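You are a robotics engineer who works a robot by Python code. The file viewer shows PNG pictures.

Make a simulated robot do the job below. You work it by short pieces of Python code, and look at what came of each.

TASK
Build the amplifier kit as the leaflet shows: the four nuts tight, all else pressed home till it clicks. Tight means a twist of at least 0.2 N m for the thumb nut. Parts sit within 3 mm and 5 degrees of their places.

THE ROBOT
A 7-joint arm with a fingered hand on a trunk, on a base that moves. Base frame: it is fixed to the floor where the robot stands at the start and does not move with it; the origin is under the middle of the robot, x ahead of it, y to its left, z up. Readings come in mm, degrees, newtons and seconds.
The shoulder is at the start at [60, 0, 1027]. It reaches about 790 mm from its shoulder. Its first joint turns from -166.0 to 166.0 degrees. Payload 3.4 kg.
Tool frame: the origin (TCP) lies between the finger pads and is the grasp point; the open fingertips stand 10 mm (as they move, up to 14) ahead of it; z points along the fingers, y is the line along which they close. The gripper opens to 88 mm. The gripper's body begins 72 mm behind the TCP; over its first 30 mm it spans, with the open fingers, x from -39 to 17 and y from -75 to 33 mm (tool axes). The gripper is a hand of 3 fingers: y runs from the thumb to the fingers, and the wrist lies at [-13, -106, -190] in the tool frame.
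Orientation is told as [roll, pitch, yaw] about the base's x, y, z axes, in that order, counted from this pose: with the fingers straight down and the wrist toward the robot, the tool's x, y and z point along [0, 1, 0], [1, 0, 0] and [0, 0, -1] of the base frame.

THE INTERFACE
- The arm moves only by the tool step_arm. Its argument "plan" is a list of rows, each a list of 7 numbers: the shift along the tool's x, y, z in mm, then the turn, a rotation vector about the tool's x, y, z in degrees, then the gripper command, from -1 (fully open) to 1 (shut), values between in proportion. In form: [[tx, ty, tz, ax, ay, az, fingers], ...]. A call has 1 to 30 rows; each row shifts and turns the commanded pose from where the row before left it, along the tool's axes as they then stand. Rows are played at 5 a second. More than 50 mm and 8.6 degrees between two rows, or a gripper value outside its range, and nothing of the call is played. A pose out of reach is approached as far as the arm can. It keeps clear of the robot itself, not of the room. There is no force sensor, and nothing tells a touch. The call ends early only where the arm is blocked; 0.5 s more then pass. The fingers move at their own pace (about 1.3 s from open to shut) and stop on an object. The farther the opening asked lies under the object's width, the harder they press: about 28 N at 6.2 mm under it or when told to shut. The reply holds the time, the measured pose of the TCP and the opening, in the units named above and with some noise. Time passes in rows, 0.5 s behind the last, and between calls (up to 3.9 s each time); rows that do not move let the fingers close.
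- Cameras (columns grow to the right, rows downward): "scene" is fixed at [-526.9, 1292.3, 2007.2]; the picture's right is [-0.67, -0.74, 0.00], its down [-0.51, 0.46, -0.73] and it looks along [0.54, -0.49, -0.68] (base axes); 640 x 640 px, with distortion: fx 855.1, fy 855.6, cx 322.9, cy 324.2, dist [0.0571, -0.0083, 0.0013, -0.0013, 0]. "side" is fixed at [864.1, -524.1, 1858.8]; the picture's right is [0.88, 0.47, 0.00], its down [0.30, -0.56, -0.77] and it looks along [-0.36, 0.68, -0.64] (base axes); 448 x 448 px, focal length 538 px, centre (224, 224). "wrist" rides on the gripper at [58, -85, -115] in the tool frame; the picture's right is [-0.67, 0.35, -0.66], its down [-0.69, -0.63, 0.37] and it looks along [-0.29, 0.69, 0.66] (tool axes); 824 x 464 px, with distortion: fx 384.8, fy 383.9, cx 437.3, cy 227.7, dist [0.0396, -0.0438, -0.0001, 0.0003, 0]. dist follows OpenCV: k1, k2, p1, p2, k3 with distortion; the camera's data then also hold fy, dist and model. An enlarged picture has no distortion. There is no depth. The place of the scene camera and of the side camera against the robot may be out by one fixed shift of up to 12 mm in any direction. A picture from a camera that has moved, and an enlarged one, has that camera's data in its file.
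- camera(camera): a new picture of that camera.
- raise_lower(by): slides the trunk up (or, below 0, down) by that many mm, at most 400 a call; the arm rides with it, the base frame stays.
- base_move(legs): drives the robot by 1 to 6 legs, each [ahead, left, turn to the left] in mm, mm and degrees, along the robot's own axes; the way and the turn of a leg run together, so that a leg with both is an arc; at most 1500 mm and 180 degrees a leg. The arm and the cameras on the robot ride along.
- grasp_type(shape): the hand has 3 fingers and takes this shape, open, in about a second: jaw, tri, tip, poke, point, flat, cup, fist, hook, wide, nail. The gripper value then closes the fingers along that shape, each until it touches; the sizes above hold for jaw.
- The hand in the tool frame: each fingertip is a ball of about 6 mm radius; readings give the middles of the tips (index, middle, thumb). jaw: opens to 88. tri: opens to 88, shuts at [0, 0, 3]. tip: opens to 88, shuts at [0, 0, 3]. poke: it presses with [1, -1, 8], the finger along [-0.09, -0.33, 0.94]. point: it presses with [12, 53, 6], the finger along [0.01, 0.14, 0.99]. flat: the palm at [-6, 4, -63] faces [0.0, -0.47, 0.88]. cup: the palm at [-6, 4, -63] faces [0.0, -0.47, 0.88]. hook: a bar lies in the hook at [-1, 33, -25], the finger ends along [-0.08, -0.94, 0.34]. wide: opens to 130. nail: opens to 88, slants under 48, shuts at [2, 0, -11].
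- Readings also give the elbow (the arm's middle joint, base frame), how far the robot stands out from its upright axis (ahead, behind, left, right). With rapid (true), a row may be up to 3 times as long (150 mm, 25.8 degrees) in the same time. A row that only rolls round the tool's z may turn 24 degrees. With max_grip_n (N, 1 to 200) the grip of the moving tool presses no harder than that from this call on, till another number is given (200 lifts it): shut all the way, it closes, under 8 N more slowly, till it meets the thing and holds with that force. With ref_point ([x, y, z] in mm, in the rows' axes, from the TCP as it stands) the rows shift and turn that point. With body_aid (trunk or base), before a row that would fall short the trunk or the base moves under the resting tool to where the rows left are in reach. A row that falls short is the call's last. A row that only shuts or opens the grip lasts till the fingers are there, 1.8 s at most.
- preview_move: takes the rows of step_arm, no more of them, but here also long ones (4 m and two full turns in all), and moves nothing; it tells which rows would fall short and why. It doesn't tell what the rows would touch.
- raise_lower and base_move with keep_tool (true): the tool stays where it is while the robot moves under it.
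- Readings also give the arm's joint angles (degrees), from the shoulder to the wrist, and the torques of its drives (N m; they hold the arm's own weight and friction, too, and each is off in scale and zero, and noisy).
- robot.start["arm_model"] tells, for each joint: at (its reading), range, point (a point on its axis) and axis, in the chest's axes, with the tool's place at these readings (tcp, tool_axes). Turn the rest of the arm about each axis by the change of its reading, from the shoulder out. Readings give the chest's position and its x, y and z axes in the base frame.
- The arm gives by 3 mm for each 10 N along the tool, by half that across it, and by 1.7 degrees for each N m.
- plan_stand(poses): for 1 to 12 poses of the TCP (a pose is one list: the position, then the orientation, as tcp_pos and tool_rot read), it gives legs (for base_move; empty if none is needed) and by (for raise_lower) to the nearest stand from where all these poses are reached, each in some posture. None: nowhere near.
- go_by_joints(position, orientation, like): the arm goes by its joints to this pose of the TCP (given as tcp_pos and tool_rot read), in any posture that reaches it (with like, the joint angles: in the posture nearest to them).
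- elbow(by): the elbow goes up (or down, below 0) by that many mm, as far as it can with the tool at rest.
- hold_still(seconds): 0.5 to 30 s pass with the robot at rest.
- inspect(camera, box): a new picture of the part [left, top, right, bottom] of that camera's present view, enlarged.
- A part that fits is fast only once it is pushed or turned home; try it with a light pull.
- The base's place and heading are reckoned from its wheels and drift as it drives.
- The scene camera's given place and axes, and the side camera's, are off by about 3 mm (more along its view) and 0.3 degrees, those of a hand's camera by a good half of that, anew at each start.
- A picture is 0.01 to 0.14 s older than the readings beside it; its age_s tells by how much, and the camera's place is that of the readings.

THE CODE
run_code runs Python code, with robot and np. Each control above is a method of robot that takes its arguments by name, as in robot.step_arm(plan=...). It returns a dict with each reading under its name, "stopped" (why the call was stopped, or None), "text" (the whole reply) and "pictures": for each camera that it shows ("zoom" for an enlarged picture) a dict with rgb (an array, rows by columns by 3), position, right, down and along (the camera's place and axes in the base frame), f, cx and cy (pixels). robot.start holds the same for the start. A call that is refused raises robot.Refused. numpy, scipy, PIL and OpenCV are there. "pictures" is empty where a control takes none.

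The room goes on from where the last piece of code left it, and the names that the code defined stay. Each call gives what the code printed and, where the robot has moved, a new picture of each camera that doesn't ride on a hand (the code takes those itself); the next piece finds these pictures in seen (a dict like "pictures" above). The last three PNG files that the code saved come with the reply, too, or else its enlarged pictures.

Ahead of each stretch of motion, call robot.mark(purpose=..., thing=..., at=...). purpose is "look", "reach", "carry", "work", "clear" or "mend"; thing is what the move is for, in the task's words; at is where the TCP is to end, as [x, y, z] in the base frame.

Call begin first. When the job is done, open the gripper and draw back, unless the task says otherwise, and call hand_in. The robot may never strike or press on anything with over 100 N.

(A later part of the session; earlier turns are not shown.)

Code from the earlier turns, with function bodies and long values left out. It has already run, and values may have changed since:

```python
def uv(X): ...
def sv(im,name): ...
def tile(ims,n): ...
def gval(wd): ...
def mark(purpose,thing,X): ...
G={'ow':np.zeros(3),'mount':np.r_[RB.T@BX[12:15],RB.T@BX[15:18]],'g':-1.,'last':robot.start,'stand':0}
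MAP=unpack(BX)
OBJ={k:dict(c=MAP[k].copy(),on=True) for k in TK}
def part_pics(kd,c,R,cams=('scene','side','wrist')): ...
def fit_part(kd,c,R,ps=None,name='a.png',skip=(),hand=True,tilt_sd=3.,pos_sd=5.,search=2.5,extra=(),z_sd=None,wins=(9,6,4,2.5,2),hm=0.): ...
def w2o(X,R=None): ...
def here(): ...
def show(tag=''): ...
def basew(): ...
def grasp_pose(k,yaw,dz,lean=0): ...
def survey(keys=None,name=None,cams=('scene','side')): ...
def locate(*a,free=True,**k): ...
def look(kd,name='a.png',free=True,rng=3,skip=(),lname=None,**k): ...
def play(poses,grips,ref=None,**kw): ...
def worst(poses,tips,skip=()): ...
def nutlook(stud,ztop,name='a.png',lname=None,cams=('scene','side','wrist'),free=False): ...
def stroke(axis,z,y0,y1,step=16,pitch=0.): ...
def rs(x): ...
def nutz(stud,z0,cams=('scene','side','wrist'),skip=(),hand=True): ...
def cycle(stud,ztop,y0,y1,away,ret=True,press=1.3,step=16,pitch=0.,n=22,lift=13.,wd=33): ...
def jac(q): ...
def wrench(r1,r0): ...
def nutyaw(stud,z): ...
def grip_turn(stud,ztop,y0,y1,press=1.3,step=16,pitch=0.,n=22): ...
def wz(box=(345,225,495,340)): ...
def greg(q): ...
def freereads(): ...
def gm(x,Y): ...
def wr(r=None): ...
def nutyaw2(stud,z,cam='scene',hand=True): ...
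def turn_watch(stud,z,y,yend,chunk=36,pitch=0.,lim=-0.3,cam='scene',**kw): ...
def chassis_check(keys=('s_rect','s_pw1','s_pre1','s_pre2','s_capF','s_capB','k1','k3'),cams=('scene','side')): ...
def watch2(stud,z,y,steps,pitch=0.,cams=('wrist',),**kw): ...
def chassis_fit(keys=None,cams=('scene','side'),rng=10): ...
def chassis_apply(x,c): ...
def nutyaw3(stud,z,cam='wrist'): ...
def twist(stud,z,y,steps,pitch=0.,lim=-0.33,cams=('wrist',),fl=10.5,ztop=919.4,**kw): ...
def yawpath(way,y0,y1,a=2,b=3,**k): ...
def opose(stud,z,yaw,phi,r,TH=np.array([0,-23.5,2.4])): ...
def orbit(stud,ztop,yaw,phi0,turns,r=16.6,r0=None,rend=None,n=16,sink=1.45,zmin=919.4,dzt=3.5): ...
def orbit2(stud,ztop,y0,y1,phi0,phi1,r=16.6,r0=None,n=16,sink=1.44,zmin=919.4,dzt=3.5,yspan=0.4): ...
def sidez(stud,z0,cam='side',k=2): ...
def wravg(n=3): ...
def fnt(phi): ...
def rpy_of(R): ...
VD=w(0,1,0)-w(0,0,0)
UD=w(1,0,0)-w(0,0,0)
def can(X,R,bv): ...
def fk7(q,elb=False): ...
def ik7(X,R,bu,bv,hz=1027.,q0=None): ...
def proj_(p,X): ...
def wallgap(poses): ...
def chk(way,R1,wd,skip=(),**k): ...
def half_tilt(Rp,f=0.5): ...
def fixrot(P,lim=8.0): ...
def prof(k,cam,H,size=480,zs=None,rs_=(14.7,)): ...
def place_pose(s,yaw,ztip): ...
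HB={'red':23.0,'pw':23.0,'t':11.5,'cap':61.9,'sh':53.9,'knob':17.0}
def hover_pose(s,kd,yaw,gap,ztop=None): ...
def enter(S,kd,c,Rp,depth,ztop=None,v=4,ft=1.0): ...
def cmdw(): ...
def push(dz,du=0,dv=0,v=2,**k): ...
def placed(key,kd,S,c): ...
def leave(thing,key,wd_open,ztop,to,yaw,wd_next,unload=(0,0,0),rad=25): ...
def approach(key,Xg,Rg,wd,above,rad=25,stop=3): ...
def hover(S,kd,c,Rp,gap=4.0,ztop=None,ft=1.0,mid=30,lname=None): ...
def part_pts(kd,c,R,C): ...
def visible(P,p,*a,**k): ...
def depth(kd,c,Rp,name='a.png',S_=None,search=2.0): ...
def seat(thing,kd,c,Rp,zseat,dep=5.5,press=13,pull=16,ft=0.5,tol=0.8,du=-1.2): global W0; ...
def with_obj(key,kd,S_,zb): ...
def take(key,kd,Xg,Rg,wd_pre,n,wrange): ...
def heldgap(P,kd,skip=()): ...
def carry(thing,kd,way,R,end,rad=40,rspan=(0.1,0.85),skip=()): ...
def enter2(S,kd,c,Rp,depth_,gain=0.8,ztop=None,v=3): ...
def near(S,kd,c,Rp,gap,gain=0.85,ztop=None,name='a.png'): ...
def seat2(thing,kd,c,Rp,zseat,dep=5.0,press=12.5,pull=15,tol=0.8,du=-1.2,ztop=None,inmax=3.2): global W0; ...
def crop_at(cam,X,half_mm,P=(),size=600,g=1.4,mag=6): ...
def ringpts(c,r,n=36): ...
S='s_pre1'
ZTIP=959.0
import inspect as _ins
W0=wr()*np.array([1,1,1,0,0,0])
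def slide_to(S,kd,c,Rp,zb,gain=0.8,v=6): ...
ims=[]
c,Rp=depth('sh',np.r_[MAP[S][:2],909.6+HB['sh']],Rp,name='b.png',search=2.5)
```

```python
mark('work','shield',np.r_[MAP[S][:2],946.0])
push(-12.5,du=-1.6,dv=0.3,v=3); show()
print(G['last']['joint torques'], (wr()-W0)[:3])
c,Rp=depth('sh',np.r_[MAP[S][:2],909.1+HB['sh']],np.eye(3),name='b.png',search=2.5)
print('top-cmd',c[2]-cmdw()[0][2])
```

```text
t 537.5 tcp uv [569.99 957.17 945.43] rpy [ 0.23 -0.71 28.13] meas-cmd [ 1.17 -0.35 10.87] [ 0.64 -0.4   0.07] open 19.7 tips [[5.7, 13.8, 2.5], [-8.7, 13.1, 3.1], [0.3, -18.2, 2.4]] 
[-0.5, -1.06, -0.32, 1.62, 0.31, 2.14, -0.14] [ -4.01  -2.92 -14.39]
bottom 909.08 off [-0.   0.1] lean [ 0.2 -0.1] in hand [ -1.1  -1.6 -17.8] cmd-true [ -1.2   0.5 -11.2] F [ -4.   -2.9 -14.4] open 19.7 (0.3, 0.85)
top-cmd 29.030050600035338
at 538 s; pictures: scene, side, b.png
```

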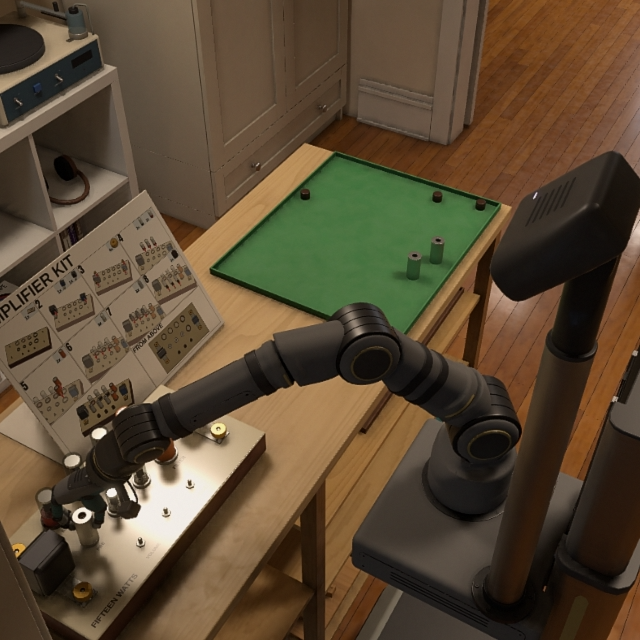

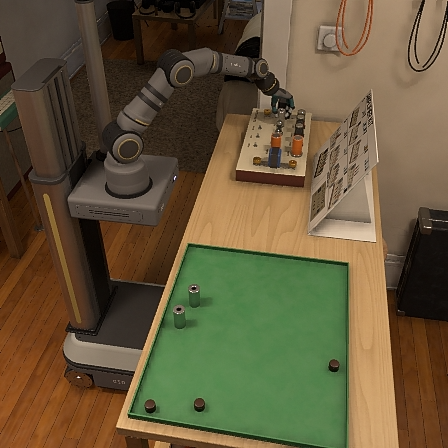

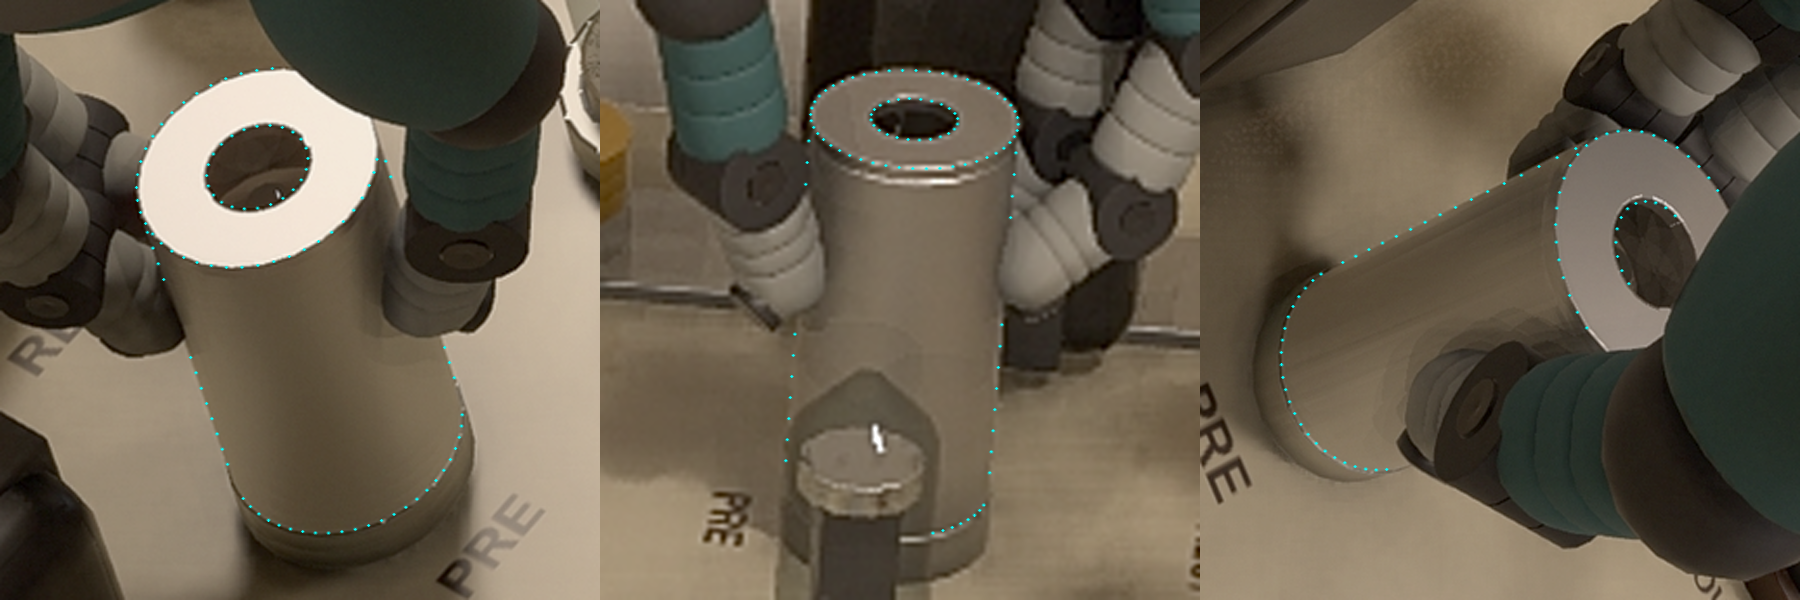

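```python
def pull(dz,du=0.0,dv=0.0,prof=(0.35,0.68,0.88,1.0,1.0)):
    X,R=cmdw(); X1=X+UD*du+VD*dv+[0,0,dz]
    return play([w2o(X+(X1-X)*s,R) for s in prof],[G['g']]*len(prof))
pull(15,du=1.2); show()
print(G['last']['joint torques'], (wr()-W0)[:3])
c,Rp=depth('sh',c,Rp,name='c.png',search=3)
print('top-cmd',c[2]-cmdw()[0][2])
```

```text
t 538.6 tcp uv [569.89 957.04 948.06] rpy [ 0.08  0.18 28.12] meas-cmd [-0.13 -0.49 -1.49] [-0.12  0.1   0.06] open 18.9 tips [[5.7, 13.8, 2.5], [-8.7, 13.1, 3.1], [0.1, -18.1, 3.1]] 
[0.51, -16.31, 0.01, -5.85, -0.19, -0.86, 0.04] [-0.29 -0.71  5.1 ]
bottom 909.07 off [-0.1  0.1] lean [ 0.2 -0.1] in hand [ -1.3  -2.  -16. ] cmd-true [-0.   0.3  2. ] F [-0.3 -0.7  5.1] open 18.9 (0.37, 0.86)
top-cmd 14.013030448080372
at 539 s; pictures: scene, side, c.png
```

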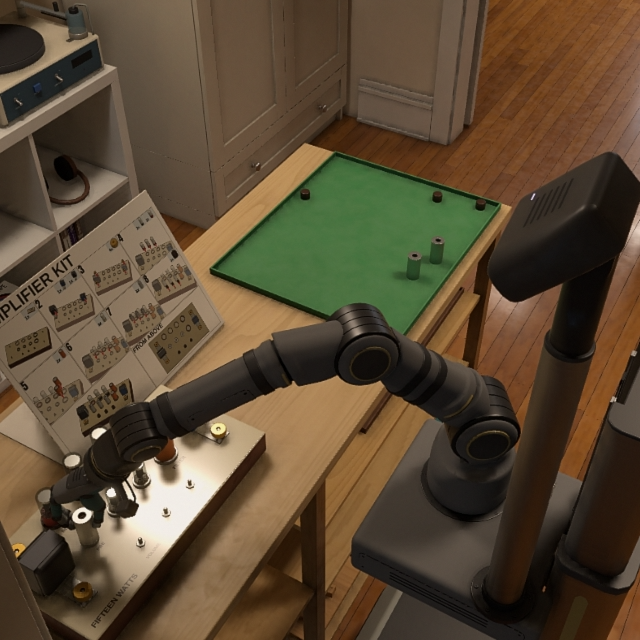

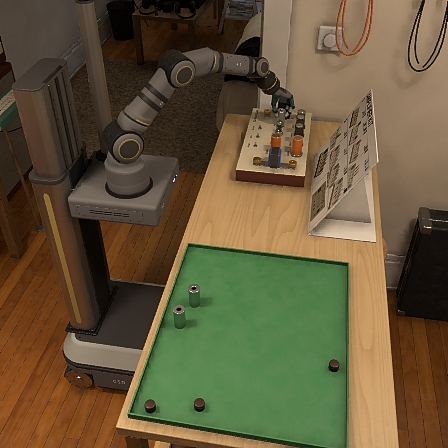

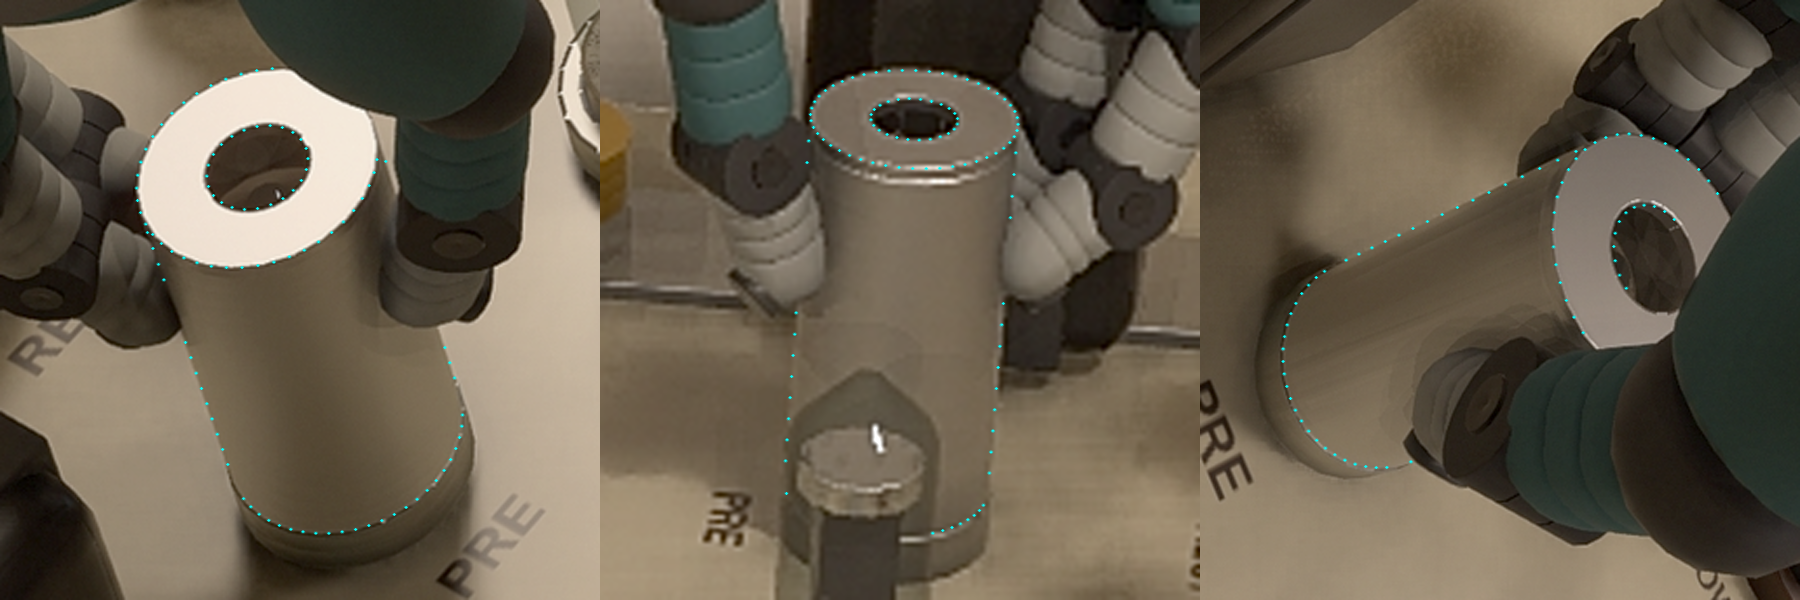

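```python
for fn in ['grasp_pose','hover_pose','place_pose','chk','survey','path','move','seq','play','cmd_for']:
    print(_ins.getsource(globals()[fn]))
print({k:(np.round(uv(o['c']),1),o['on']) for k,o in OBJ.items() if k.startswith(('sh','kn'))})
print(basew())
```

```text
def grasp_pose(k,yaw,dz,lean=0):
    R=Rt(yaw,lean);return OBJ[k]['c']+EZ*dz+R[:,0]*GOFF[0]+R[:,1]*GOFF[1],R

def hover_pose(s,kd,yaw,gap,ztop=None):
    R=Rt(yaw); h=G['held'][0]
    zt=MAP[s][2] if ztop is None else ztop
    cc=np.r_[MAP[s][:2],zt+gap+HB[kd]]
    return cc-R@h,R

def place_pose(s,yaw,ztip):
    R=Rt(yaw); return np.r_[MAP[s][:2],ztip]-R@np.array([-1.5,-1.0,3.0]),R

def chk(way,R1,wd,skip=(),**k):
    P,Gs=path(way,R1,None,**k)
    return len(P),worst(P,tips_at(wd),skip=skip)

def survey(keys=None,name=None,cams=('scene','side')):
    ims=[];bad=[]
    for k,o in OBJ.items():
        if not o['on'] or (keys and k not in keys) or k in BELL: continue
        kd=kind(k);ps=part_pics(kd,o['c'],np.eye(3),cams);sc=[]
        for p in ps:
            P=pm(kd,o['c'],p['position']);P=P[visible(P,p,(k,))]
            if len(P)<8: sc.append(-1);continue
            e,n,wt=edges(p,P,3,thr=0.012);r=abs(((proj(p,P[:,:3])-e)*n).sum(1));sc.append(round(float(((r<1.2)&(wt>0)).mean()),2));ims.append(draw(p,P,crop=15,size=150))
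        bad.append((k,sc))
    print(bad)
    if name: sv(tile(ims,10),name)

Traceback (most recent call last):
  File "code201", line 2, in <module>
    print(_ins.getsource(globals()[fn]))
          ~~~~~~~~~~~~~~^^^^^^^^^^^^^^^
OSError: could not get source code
at 539 s; pictures: none, as the robot has not moved
```

```python
survey(['sh2','sh3','knob1','knob2','knob3'],name='b.png')
placed('sh1','sh',S,c); OBJ['t1']['on']=False
print([ (k,np.round(uv(o['c']),1),o['on']) for k,o in OBJ.items()])
Xg,Rg=grasp_pose('sh2',-35,-14)
print(uv(Xg), ik7(Xg,Rg,66,560))
```

```text
[('sh2', [0.98, 0.97]), ('sh3', [1.0, 0.98]), ('knob1', [1.0, 1.0]), ('knob2', [0.98, 1.0]), ('knob3', [1.0, 1.0])]
[('capA', array([637.2, 774.5, 963.7]), True), ('capB', array([567.1, 775.3, 963.7]), True), ('sh1', array([569. , 955.3, 963.6]), True), ('sh2', array([431.8, 116.3, 911.1]), True), ('sh3', array([411.4,  45.4, 911.1]), True), ('nut1', array([722.2, -18. , 871.2]), False), ('nut2', array([630.9,  41.8, 871.2]), False), ('nut3', array([525.7,  50.5, 871.2]), False), ('knob1', array([772.5, -18.7, 874.2]), True), ('knob2', array([ 500.5, -161.3,  874.2]), True), ('knob3', array([ 401.8, -181.1,  874.2]), True), ('pwA', array([637.8, 834.3, 925.8]), True), ('pwB', array([638.4, 894.5, 925.8]), True), ('red', array([639. , 954.8, 925.8]), True), ('t1', array([569. , 955.2, 914.2]), False), ('t2', array([568.4, 895.2, 914.2]), True), ('t3', array([567.9, 835.2, 914.2]), True), ('black', array([ 575.1, 1027.9,  904.9]), True), ('blue', array([571.5, 698.6, 905.1]), True), ('nutBB', array([629.5, 697.6, 919.4]), True), ('nutBF', array([515.5, 698.7, 919.4]), True), ('nutKF', array([ 513.7, 1028.7,  919.4]), True), ('nutKB', array([ 637.7, 1027.5,  919.4]), True)]
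[433.83 117.05 897.13] (array([ 62.,  32.,   0.,  91.,  36.,  27., -54.]), np.float64(0.0))
at 539 s; pictures: b.png
```

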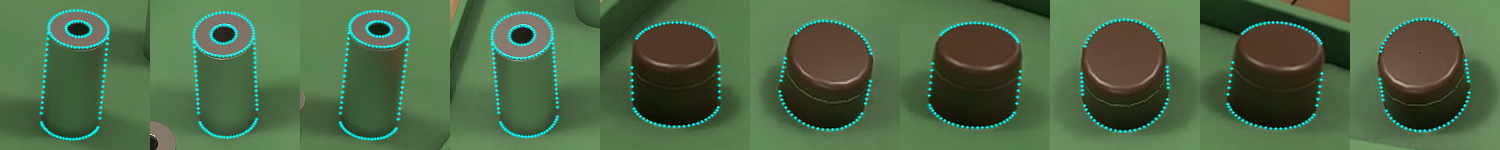

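```python
def leave_to(thing,key,wd_open,ztop,nthing,Xg,yaw,wd_next,above=110,stop=45,rad=30,ush=(0,0,0)):
    """open, rise off the part, swing on and come down to 'stop' over the next grasp"""
    t0,R0=here(); Xc,Rc=cmdw()
    up=np.r_[t0[:2],ztop+14+rad]
    mark('clear',thing,up)
    go=gval(wd_open)
    Ps,Gs=[w2o(t0,Rc),w2o(t0,Rc)],[G['g'],go]
    return t0,up
r_=leave('shield','sh1',38,975,Xg+[0,0,115],-35,48)
show()
survey(['sh1','t2','t3','sh2'],name='b.png')
cs,Rs=fit_part('sh',OBJ['sh1']['c'],np.eye(3),ps=part_pics('sh',OBJ['sh1']['c'],np.eye(3),('scene','side')),hm=-1,name='a.png')[:2]
```

```text
way (26, (11.6, 'red', 7, 28))
every row is in reach
fingertips at the last pose, as now bent (base frame): [[397.0, 251.0, 1009.0], [392.0, 238.0, 1009.0], [365.0, 256.0, 1009.0]]
 t 546.2 tcp uv [ 433.42  115.34 1013.93] rpy [ -0.09   0.16 -34.94] meas-cmd [-0.41 -1.71  1.8 ] [-0.04  0.18  0.06] open 47.0 tips [[4.7, 29.7, 2.5], [-9.4, 28.9, 2.7], [-0.3, -29.9, 2.3]] 
[('sh1', [0.81, 0.96]), ('sh2', [0.95, 0.97]), ('t2', [0.63, 0.83]), ('t3', [0.6, 1.0])]
part sh uv [569.04 955.27 963.56] lean to u,v (deg) [ 0.23 -0.16] yaw -18.57 (0.27, 0.84) sd [0.08 0.05 0.1  0.14 0.15 0.  ] [('scene', 128), ('side', 112)]
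at 546 s; pictures: scene, side, b.png, a.png
```

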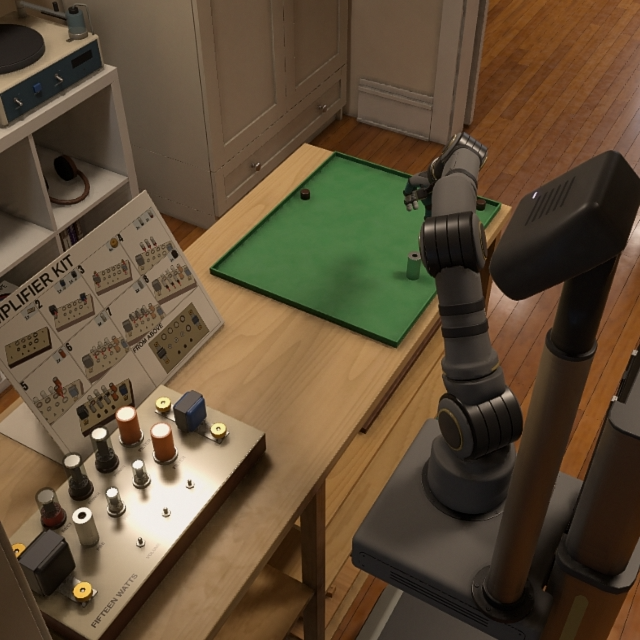

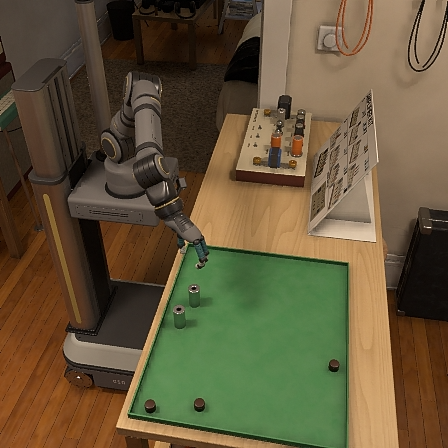

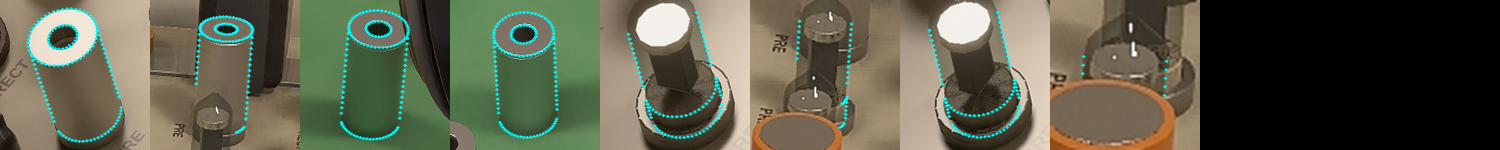

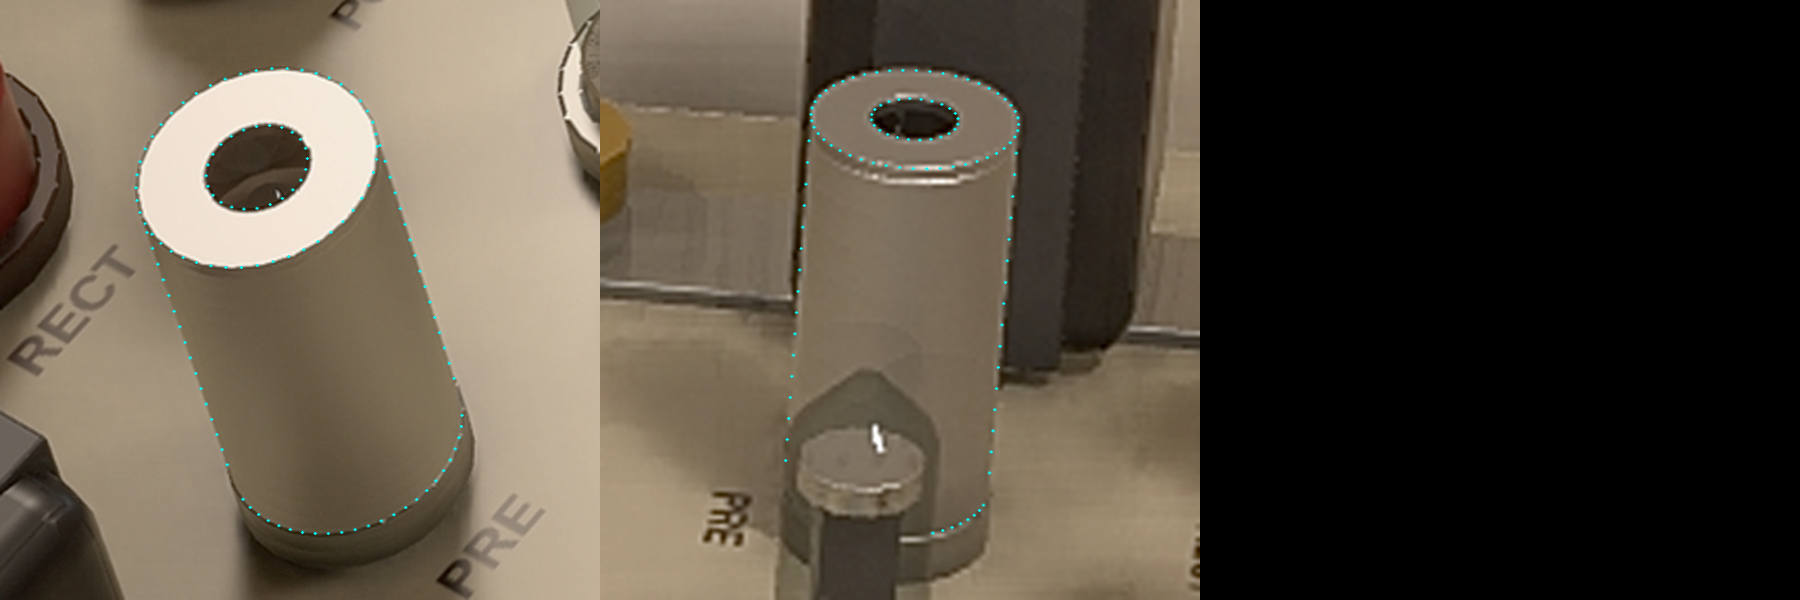

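```python
locate(6,name='loc.png')
Xg,Rg=grasp_pose('sh2',-35,-14)
mark('reach','shield',Xg)
approach('sh2',Xg,Rg,48,35)
```

```text
locate: tcp uv [ 431.12  116.06 1014.26] rpy [ -0.09   0.17 -34.93] shift [-2.29  0.72  0.33] rot [0.01 0.01 0.  ] (0.22, 0.92) n 238 sd [0.17 0.17 0.4 ] 
way (6, (8.8, 'sh2', 9, -35))
locate: tcp uv [433.3  118.02 899.5 ] rpy [ -0.1    0.18 -34.96] shift [ 0.72  0.   -0.08] rot [0.02 0.   0.01] (0.19, 0.93) n 127 sd [0.1  0.11 0.19] 
in hand [ -2.31  -0.25 -11.63]
at 548 s; pictures: scene, side, loc.png
```

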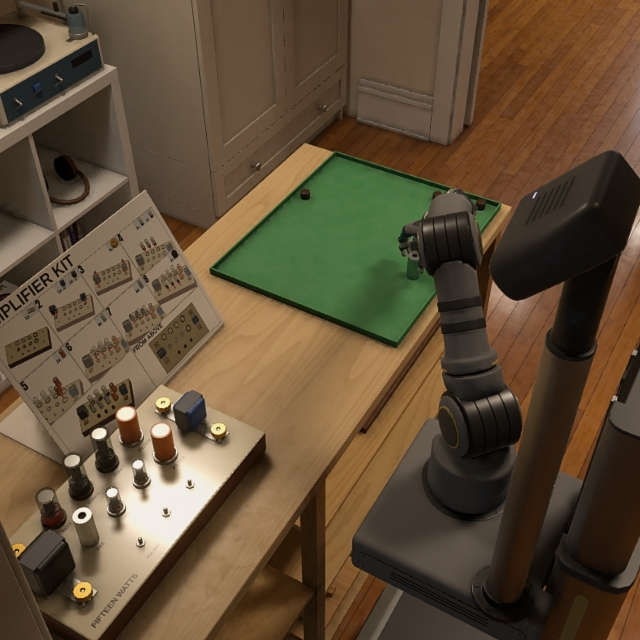

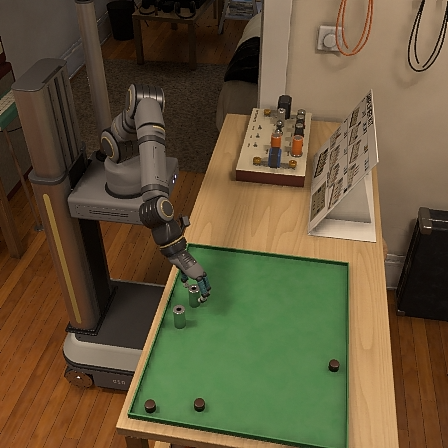

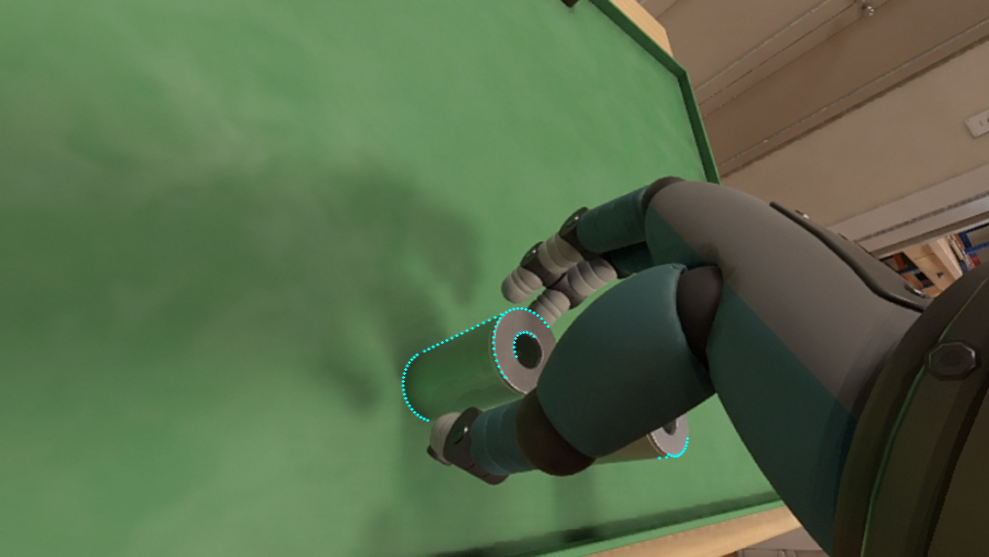

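```python
c,Rp=take('sh2','sh',Xg,Rg,36,15,(16,26))
S='s_pre2'
Xh,Rh_=hover_pose(S,'sh',28,8,ztop=ZTIP)
t,_=here()
way=[np.r_[t[:2],1000],np.r_[Xh[:2],1046],Xh]
carry('shield','sh',way,Rh_,np.r_[MAP[S][:2],948],rad=36,rspan=(0.12,0.85))
c,Rp=look('sh',hm=-1,free=True,rng=4)
print('bottom',np.round(uv(c-Rp[:,2]*HB['sh'])-uv(np.r_[MAP[S][:2],ZTIP]),2))
```

```text
t 549.7 tcp uv [433.52 118.1  896.61] rpy [ -0.09   0.18 -34.98] meas-cmd [-0.32  1.05 -0.53] [-0.04  0.2   0.02] open 20.2 tips [[5.3, 15.6, 3.2], [-9.4, 16.2, 4.4], [1.3, -16.8, 1.7]] 
held [ -2.51  -0.39 -14.52] [-0.03 -0.11 -0.13  0.01 -0.01  0.02]
hand (31.0, 'pwB', 7, 28) part (8.4, 't2')
 t 556.0 tcp uv [ 567.91  898.47 1005.13] rpy [-0.11  0.01 27.89] meas-cmd [ 0.3   0.91 -1.85] [-0.08 -0.07 -0.11] open 20.6 tips [[4.9, 14.1, 2.1], [-10.4, 15.3, 3.2], [0.4, -16.9, 2.3]] 
locate: tcp uv [ 569.43  898.05 1005.42] rpy [-0.1   0.01 27.87] shift [ 1.52 -0.42  0.29] rot [ 0.01  0.01 -0.02] (0.48, 0.81) n 843 sd [0.07 0.06 0.08] 
part sh uv [ 571.3   893.34 1020.45] lean to u,v (deg) [ 1.02 -2.39] yaw 44.26 (0.38, 0.85) sd [0.07 0.04 0.08 0.11 0.11 0.  ] [('scene', 104), ('side', 121), ('wrist', 71)]
in hand [ -5.07  -0.55 -15.03] tilt [-2.69 -0.22]
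bottom [1.89 0.44 7.01]
at 556 s; pictures: scene, side, a.png
```

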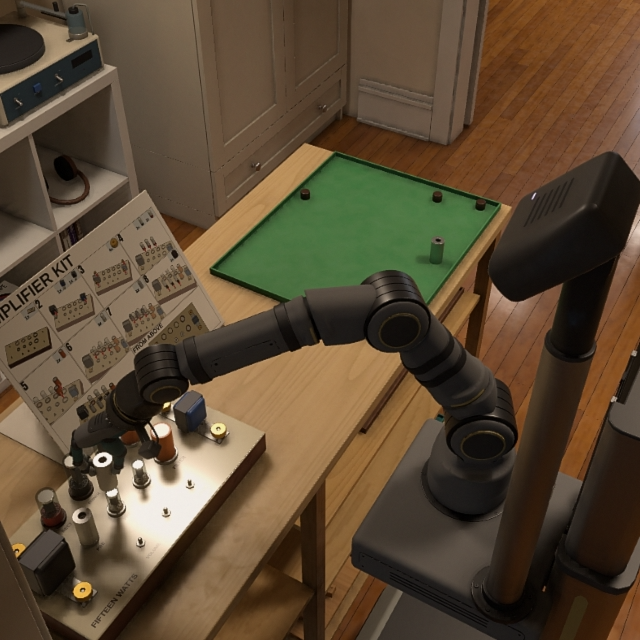

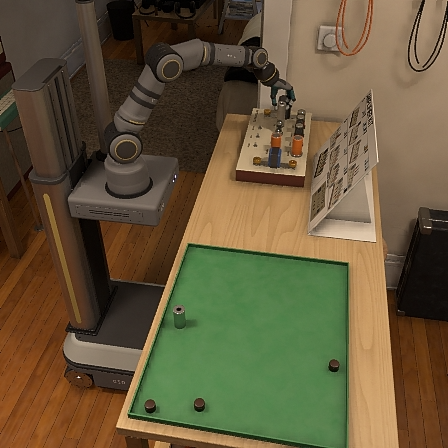

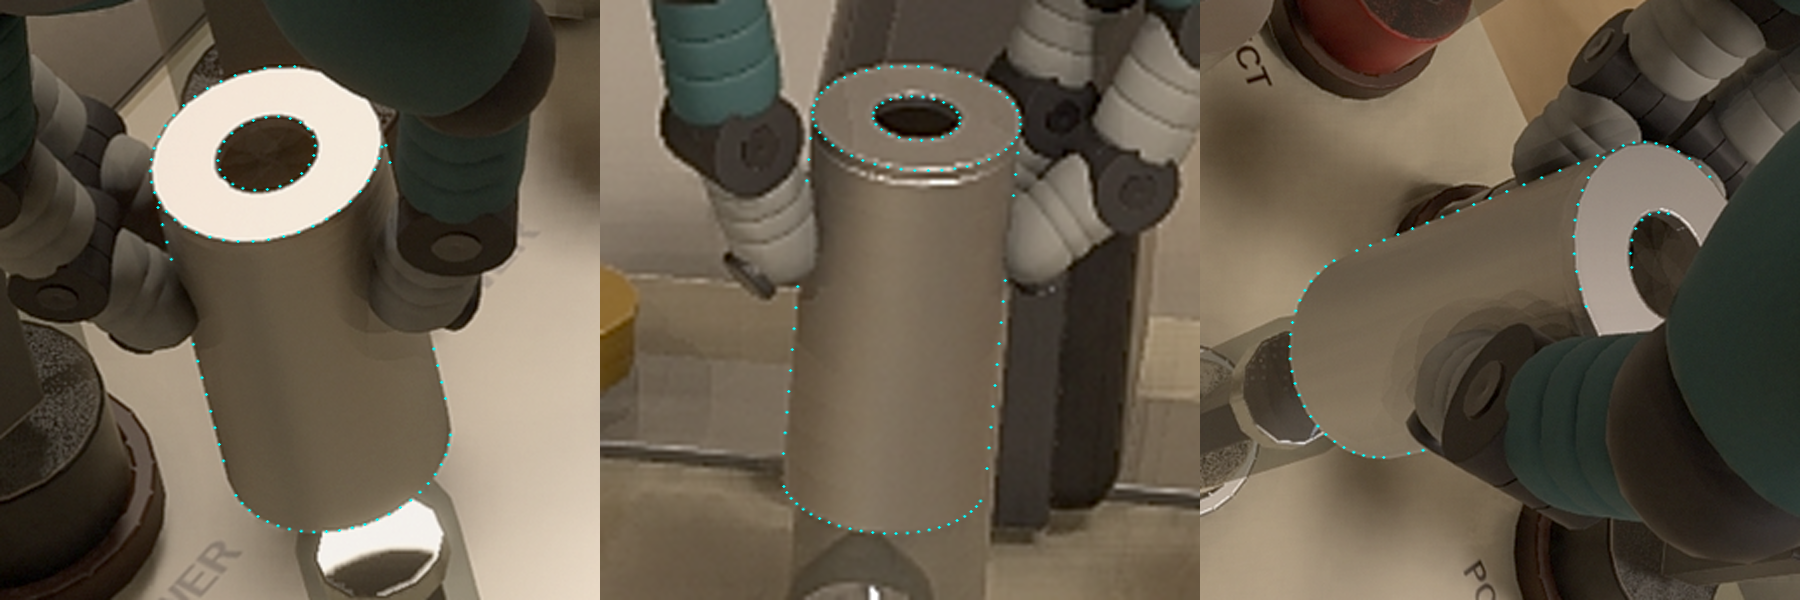

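```python
W0=wr()*np.array([1,1,1,0,0,0])
c,Rp=hover(S,'sh',c,Rp,gap=-1.0,ztop=ZTIP)
print('F',(wr()-W0)[:3])
```

```text
way (1, (26.1, 'pwB', 7, 28))
locate: tcp uv [566.9  898.69 997.42] rpy [-2.64 -0.03 27.87] shift [-0.52 -0.67 -0.86] rot [ 0.02 -0.03 -0.02] (0.52, 0.79) n 890 sd [0.08 0.06 0.08] 
part sh uv [ 568.37  894.51 1012.78] lean to u,v (deg) [-0.11 -0.28] yaw 44.28 (0.39, 0.86) sd [0.07 0.04 0.08 0.12 0.11 0.  ] [('scene', 100), ('side', 121), ('wrist', 71)]
in hand [ -5.09  -0.65 -15.15] tilt [-2.83 -0.21]
bottom [ 0.05 -0.39 -0.72]
F [ 0.44  0.68 -0.23]
at 557 s; pictures: scene, side, a.png
```

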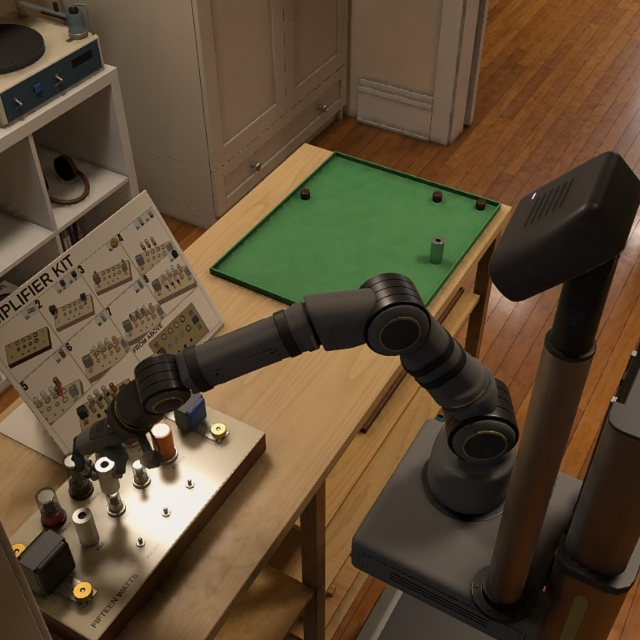

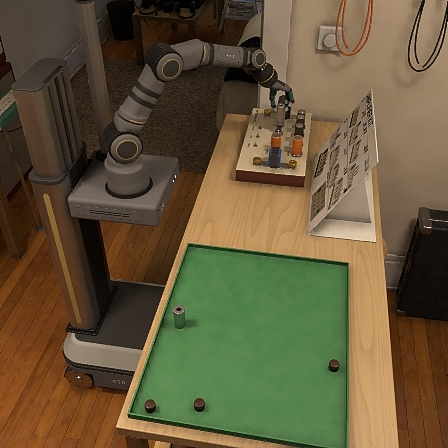

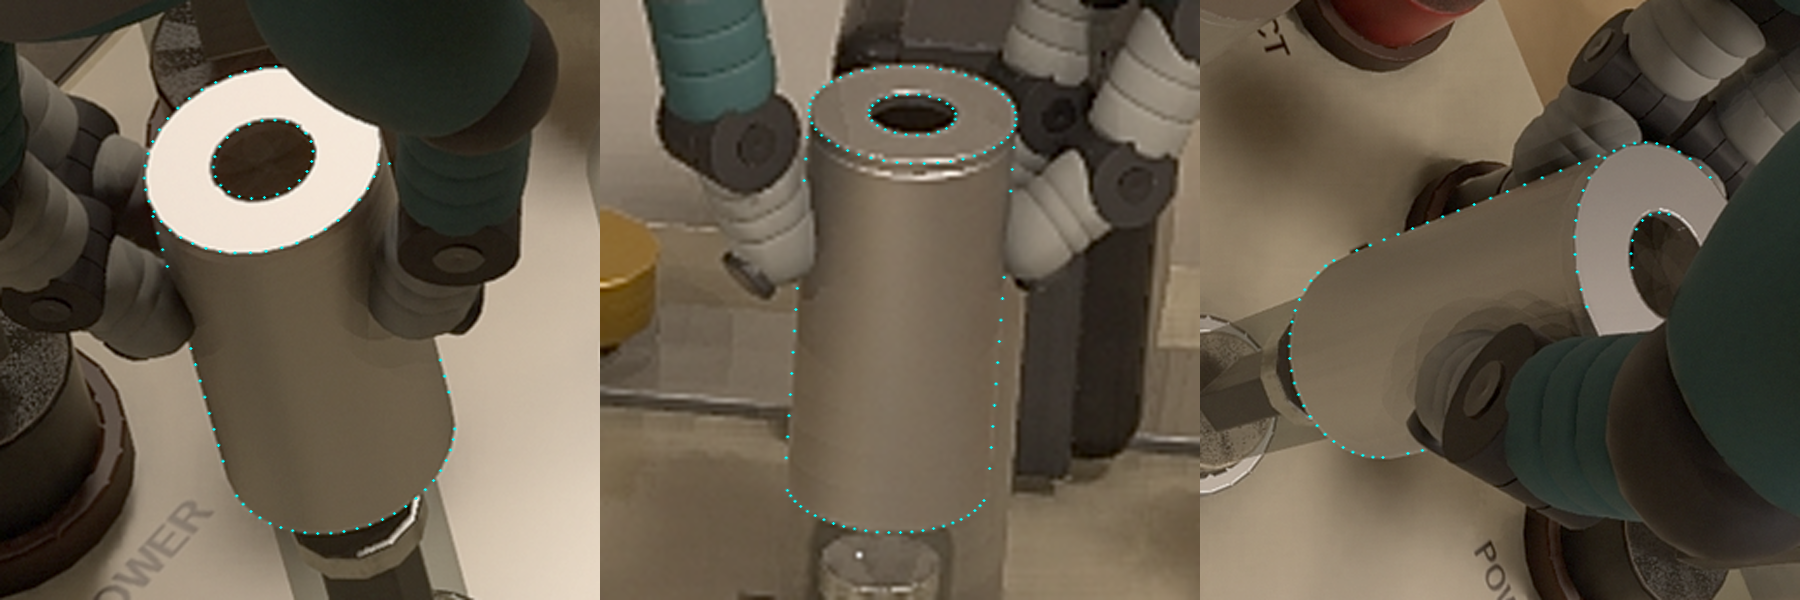

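```python
def shield_down(S,c,Rp):
    slide_to(S,'sh',c,Rp,944.0,gain=0.8,v=5)
    F=(wr()-W0)[:3]; print('F',F); assert abs(F[2])<3
    c,Rp=look('sh',hm=-1,free=True,rng=2)
    e=uv(c-Rp[:,2]*HB['sh'])-uv(MAP[S]); print('bottom',np.round(e,2)); assert abs(e[:2]).max()<1.6
    slide_to(S,'sh',c,Rp,909.0,gain=0.6,v=7)
    show()
    c,Rp=depth('sh',np.r_[MAP[S][:2],910+HB['sh']],Rp,name='b.png',search=3)
    print('top-cmd',c[2]-cmdw()[0][2])
    return c,Rp
c,Rp=shield_down(S,c,Rp)
```

```text
F [ 0.74  1.   -0.48]
locate: tcp uv [566.92 899.21 983.94] rpy [-2.62  0.04 27.86] shift [-0.47 -0.37  1.08] rot [-0.05 -0.02 -0.02] (0.49, 0.79) n 822 sd [0.06 0.06 0.07] 
part sh uv [568.39 894.93 999.34] lean to u,v (deg) [-0.09 -0.25] yaw 44.27 (0.31, 0.88) sd [0.07 0.05 0.08 0.12 0.1  0.  ] [('scene', 98), ('side', 122), ('wrist', 71)]
in hand [ -5.17  -0.71 -15.18] tilt [-2.8  -0.23]
bottom [ 0.04  0.   36.71]
 t 559.4 tcp uv [566.83 898.17 949.73] rpy [-2.62 -0.07 27.88] meas-cmd [-0.06 -1.04  1.63] [ 0.13 -0.13 -0.04] open 20.9 tips [[4.9, 14.1, 2.1], [-10.4, 15.3, 3.2], [0.4, -16.9, 2.3]] 
bottom 909.99 off [ 0.5 -0. ] lean [ 0.5 -0.3] in hand [ -5.2  -0.6 -15.6] cmd-true [-0.5 -0.2 -0.6] F [ 0.4  0.2 -1.8] open 20.9 (0.42, 0.84)
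top-cmd 16.38572356826512
at 559 s; pictures: scene, side, a.png, b.png
```

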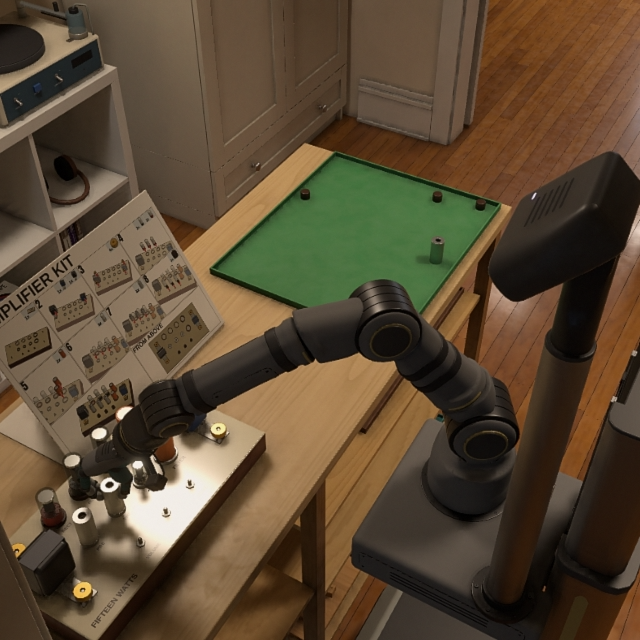

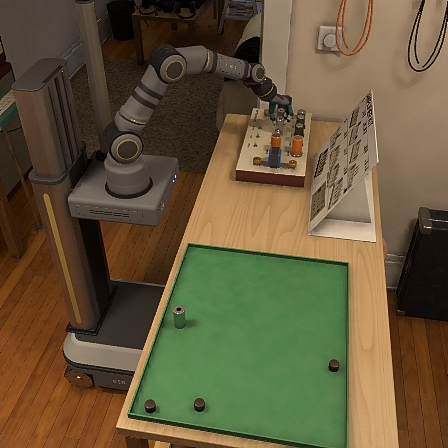

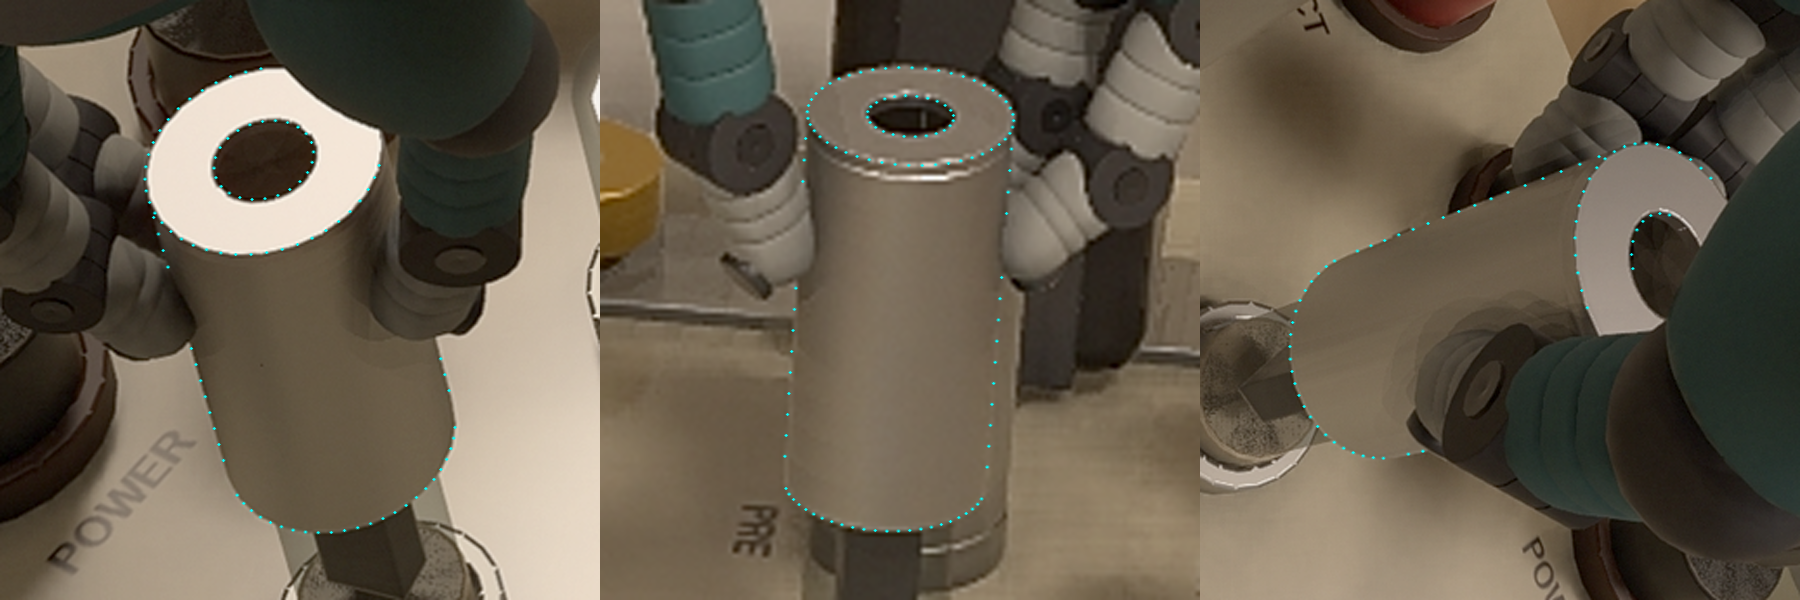

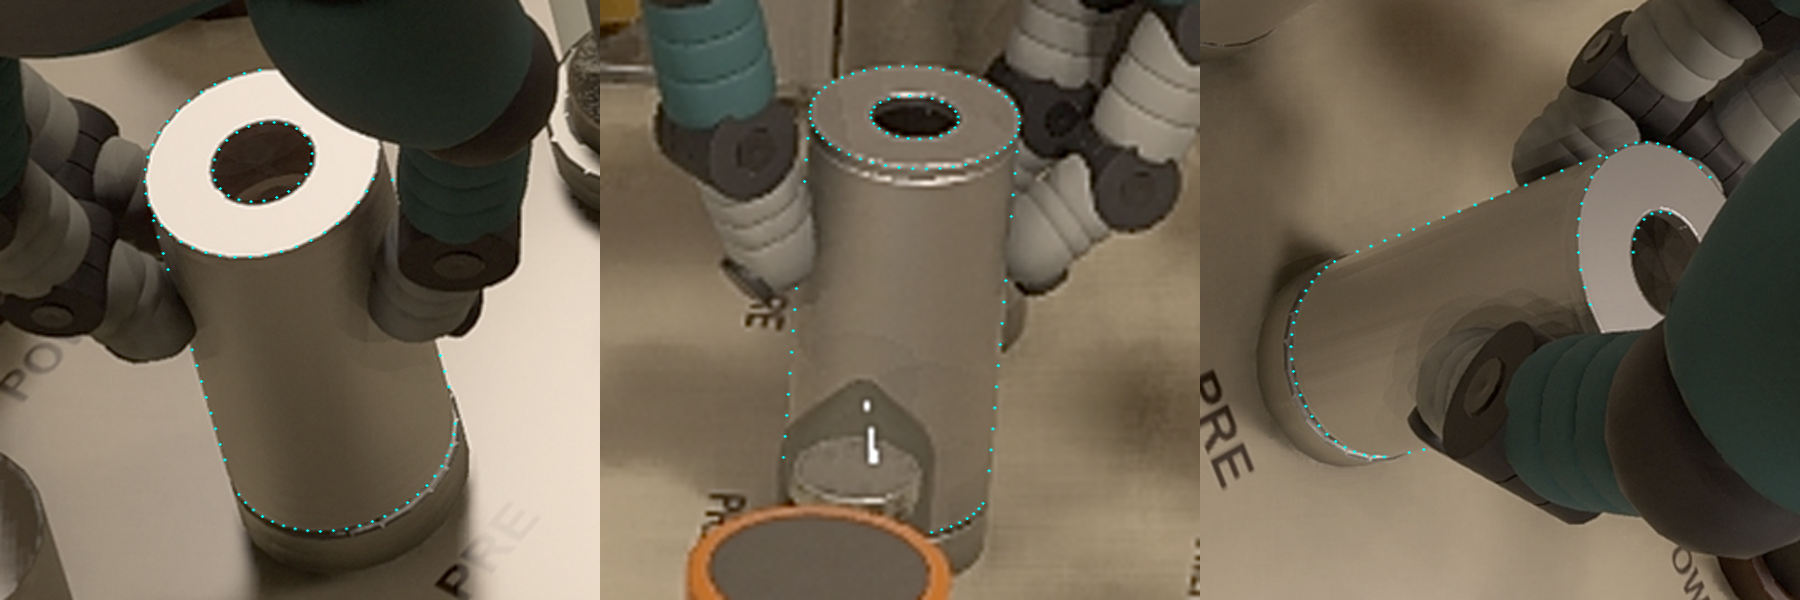

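```python
def shield_press(S,c,Rp,press=12.0,delta=2.6):
    d0=c[2]-cmdw()[0][2]
    mark('work','shield',here()[0]-[0,0,2])
    push(-press,du=-1.2,v=3)
    c,Rp=depth('sh',np.r_[MAP[S][:2],909.1+HB['sh']],np.eye(3),name='b.png',search=2.5)
    assert c[2]-HB['sh']<909.45
    d1=c[2]-cmdw()[0][2]
    pull(d1-(d0-delta),du=1.0)
    c,Rp=depth('sh',c,Rp,name='c.png',search=3)
    print(d0,d1,c[2]-cmdw()[0][2])
    return c,Rp
OBJ['t2']['on']=False
c,Rp=shield_press(S,c,Rp)
```

```text
bottom 909.07 off [-0.1 -0. ] lean [ 0.1 -0.2] in hand [ -6.3  -0.5 -18.3] cmd-true [-0.6 -1.1 -8.9] F [ -1.9  -2.8 -12.9] open 20.9 (0.33, 0.86)
bottom 909.07 off [-0. -0.] lean [ 0.2 -0.2] in hand [ -6.   -0.7 -16.4] cmd-true [ 0.3 -0.8  2.9] F [ 0.9 -4.3  4.4] open 19.5 (0.4, 0.84)
16.38572356826512 27.467842369451773 13.788030638246369
at 562 s; pictures: scene, side, b.png, c.png
```

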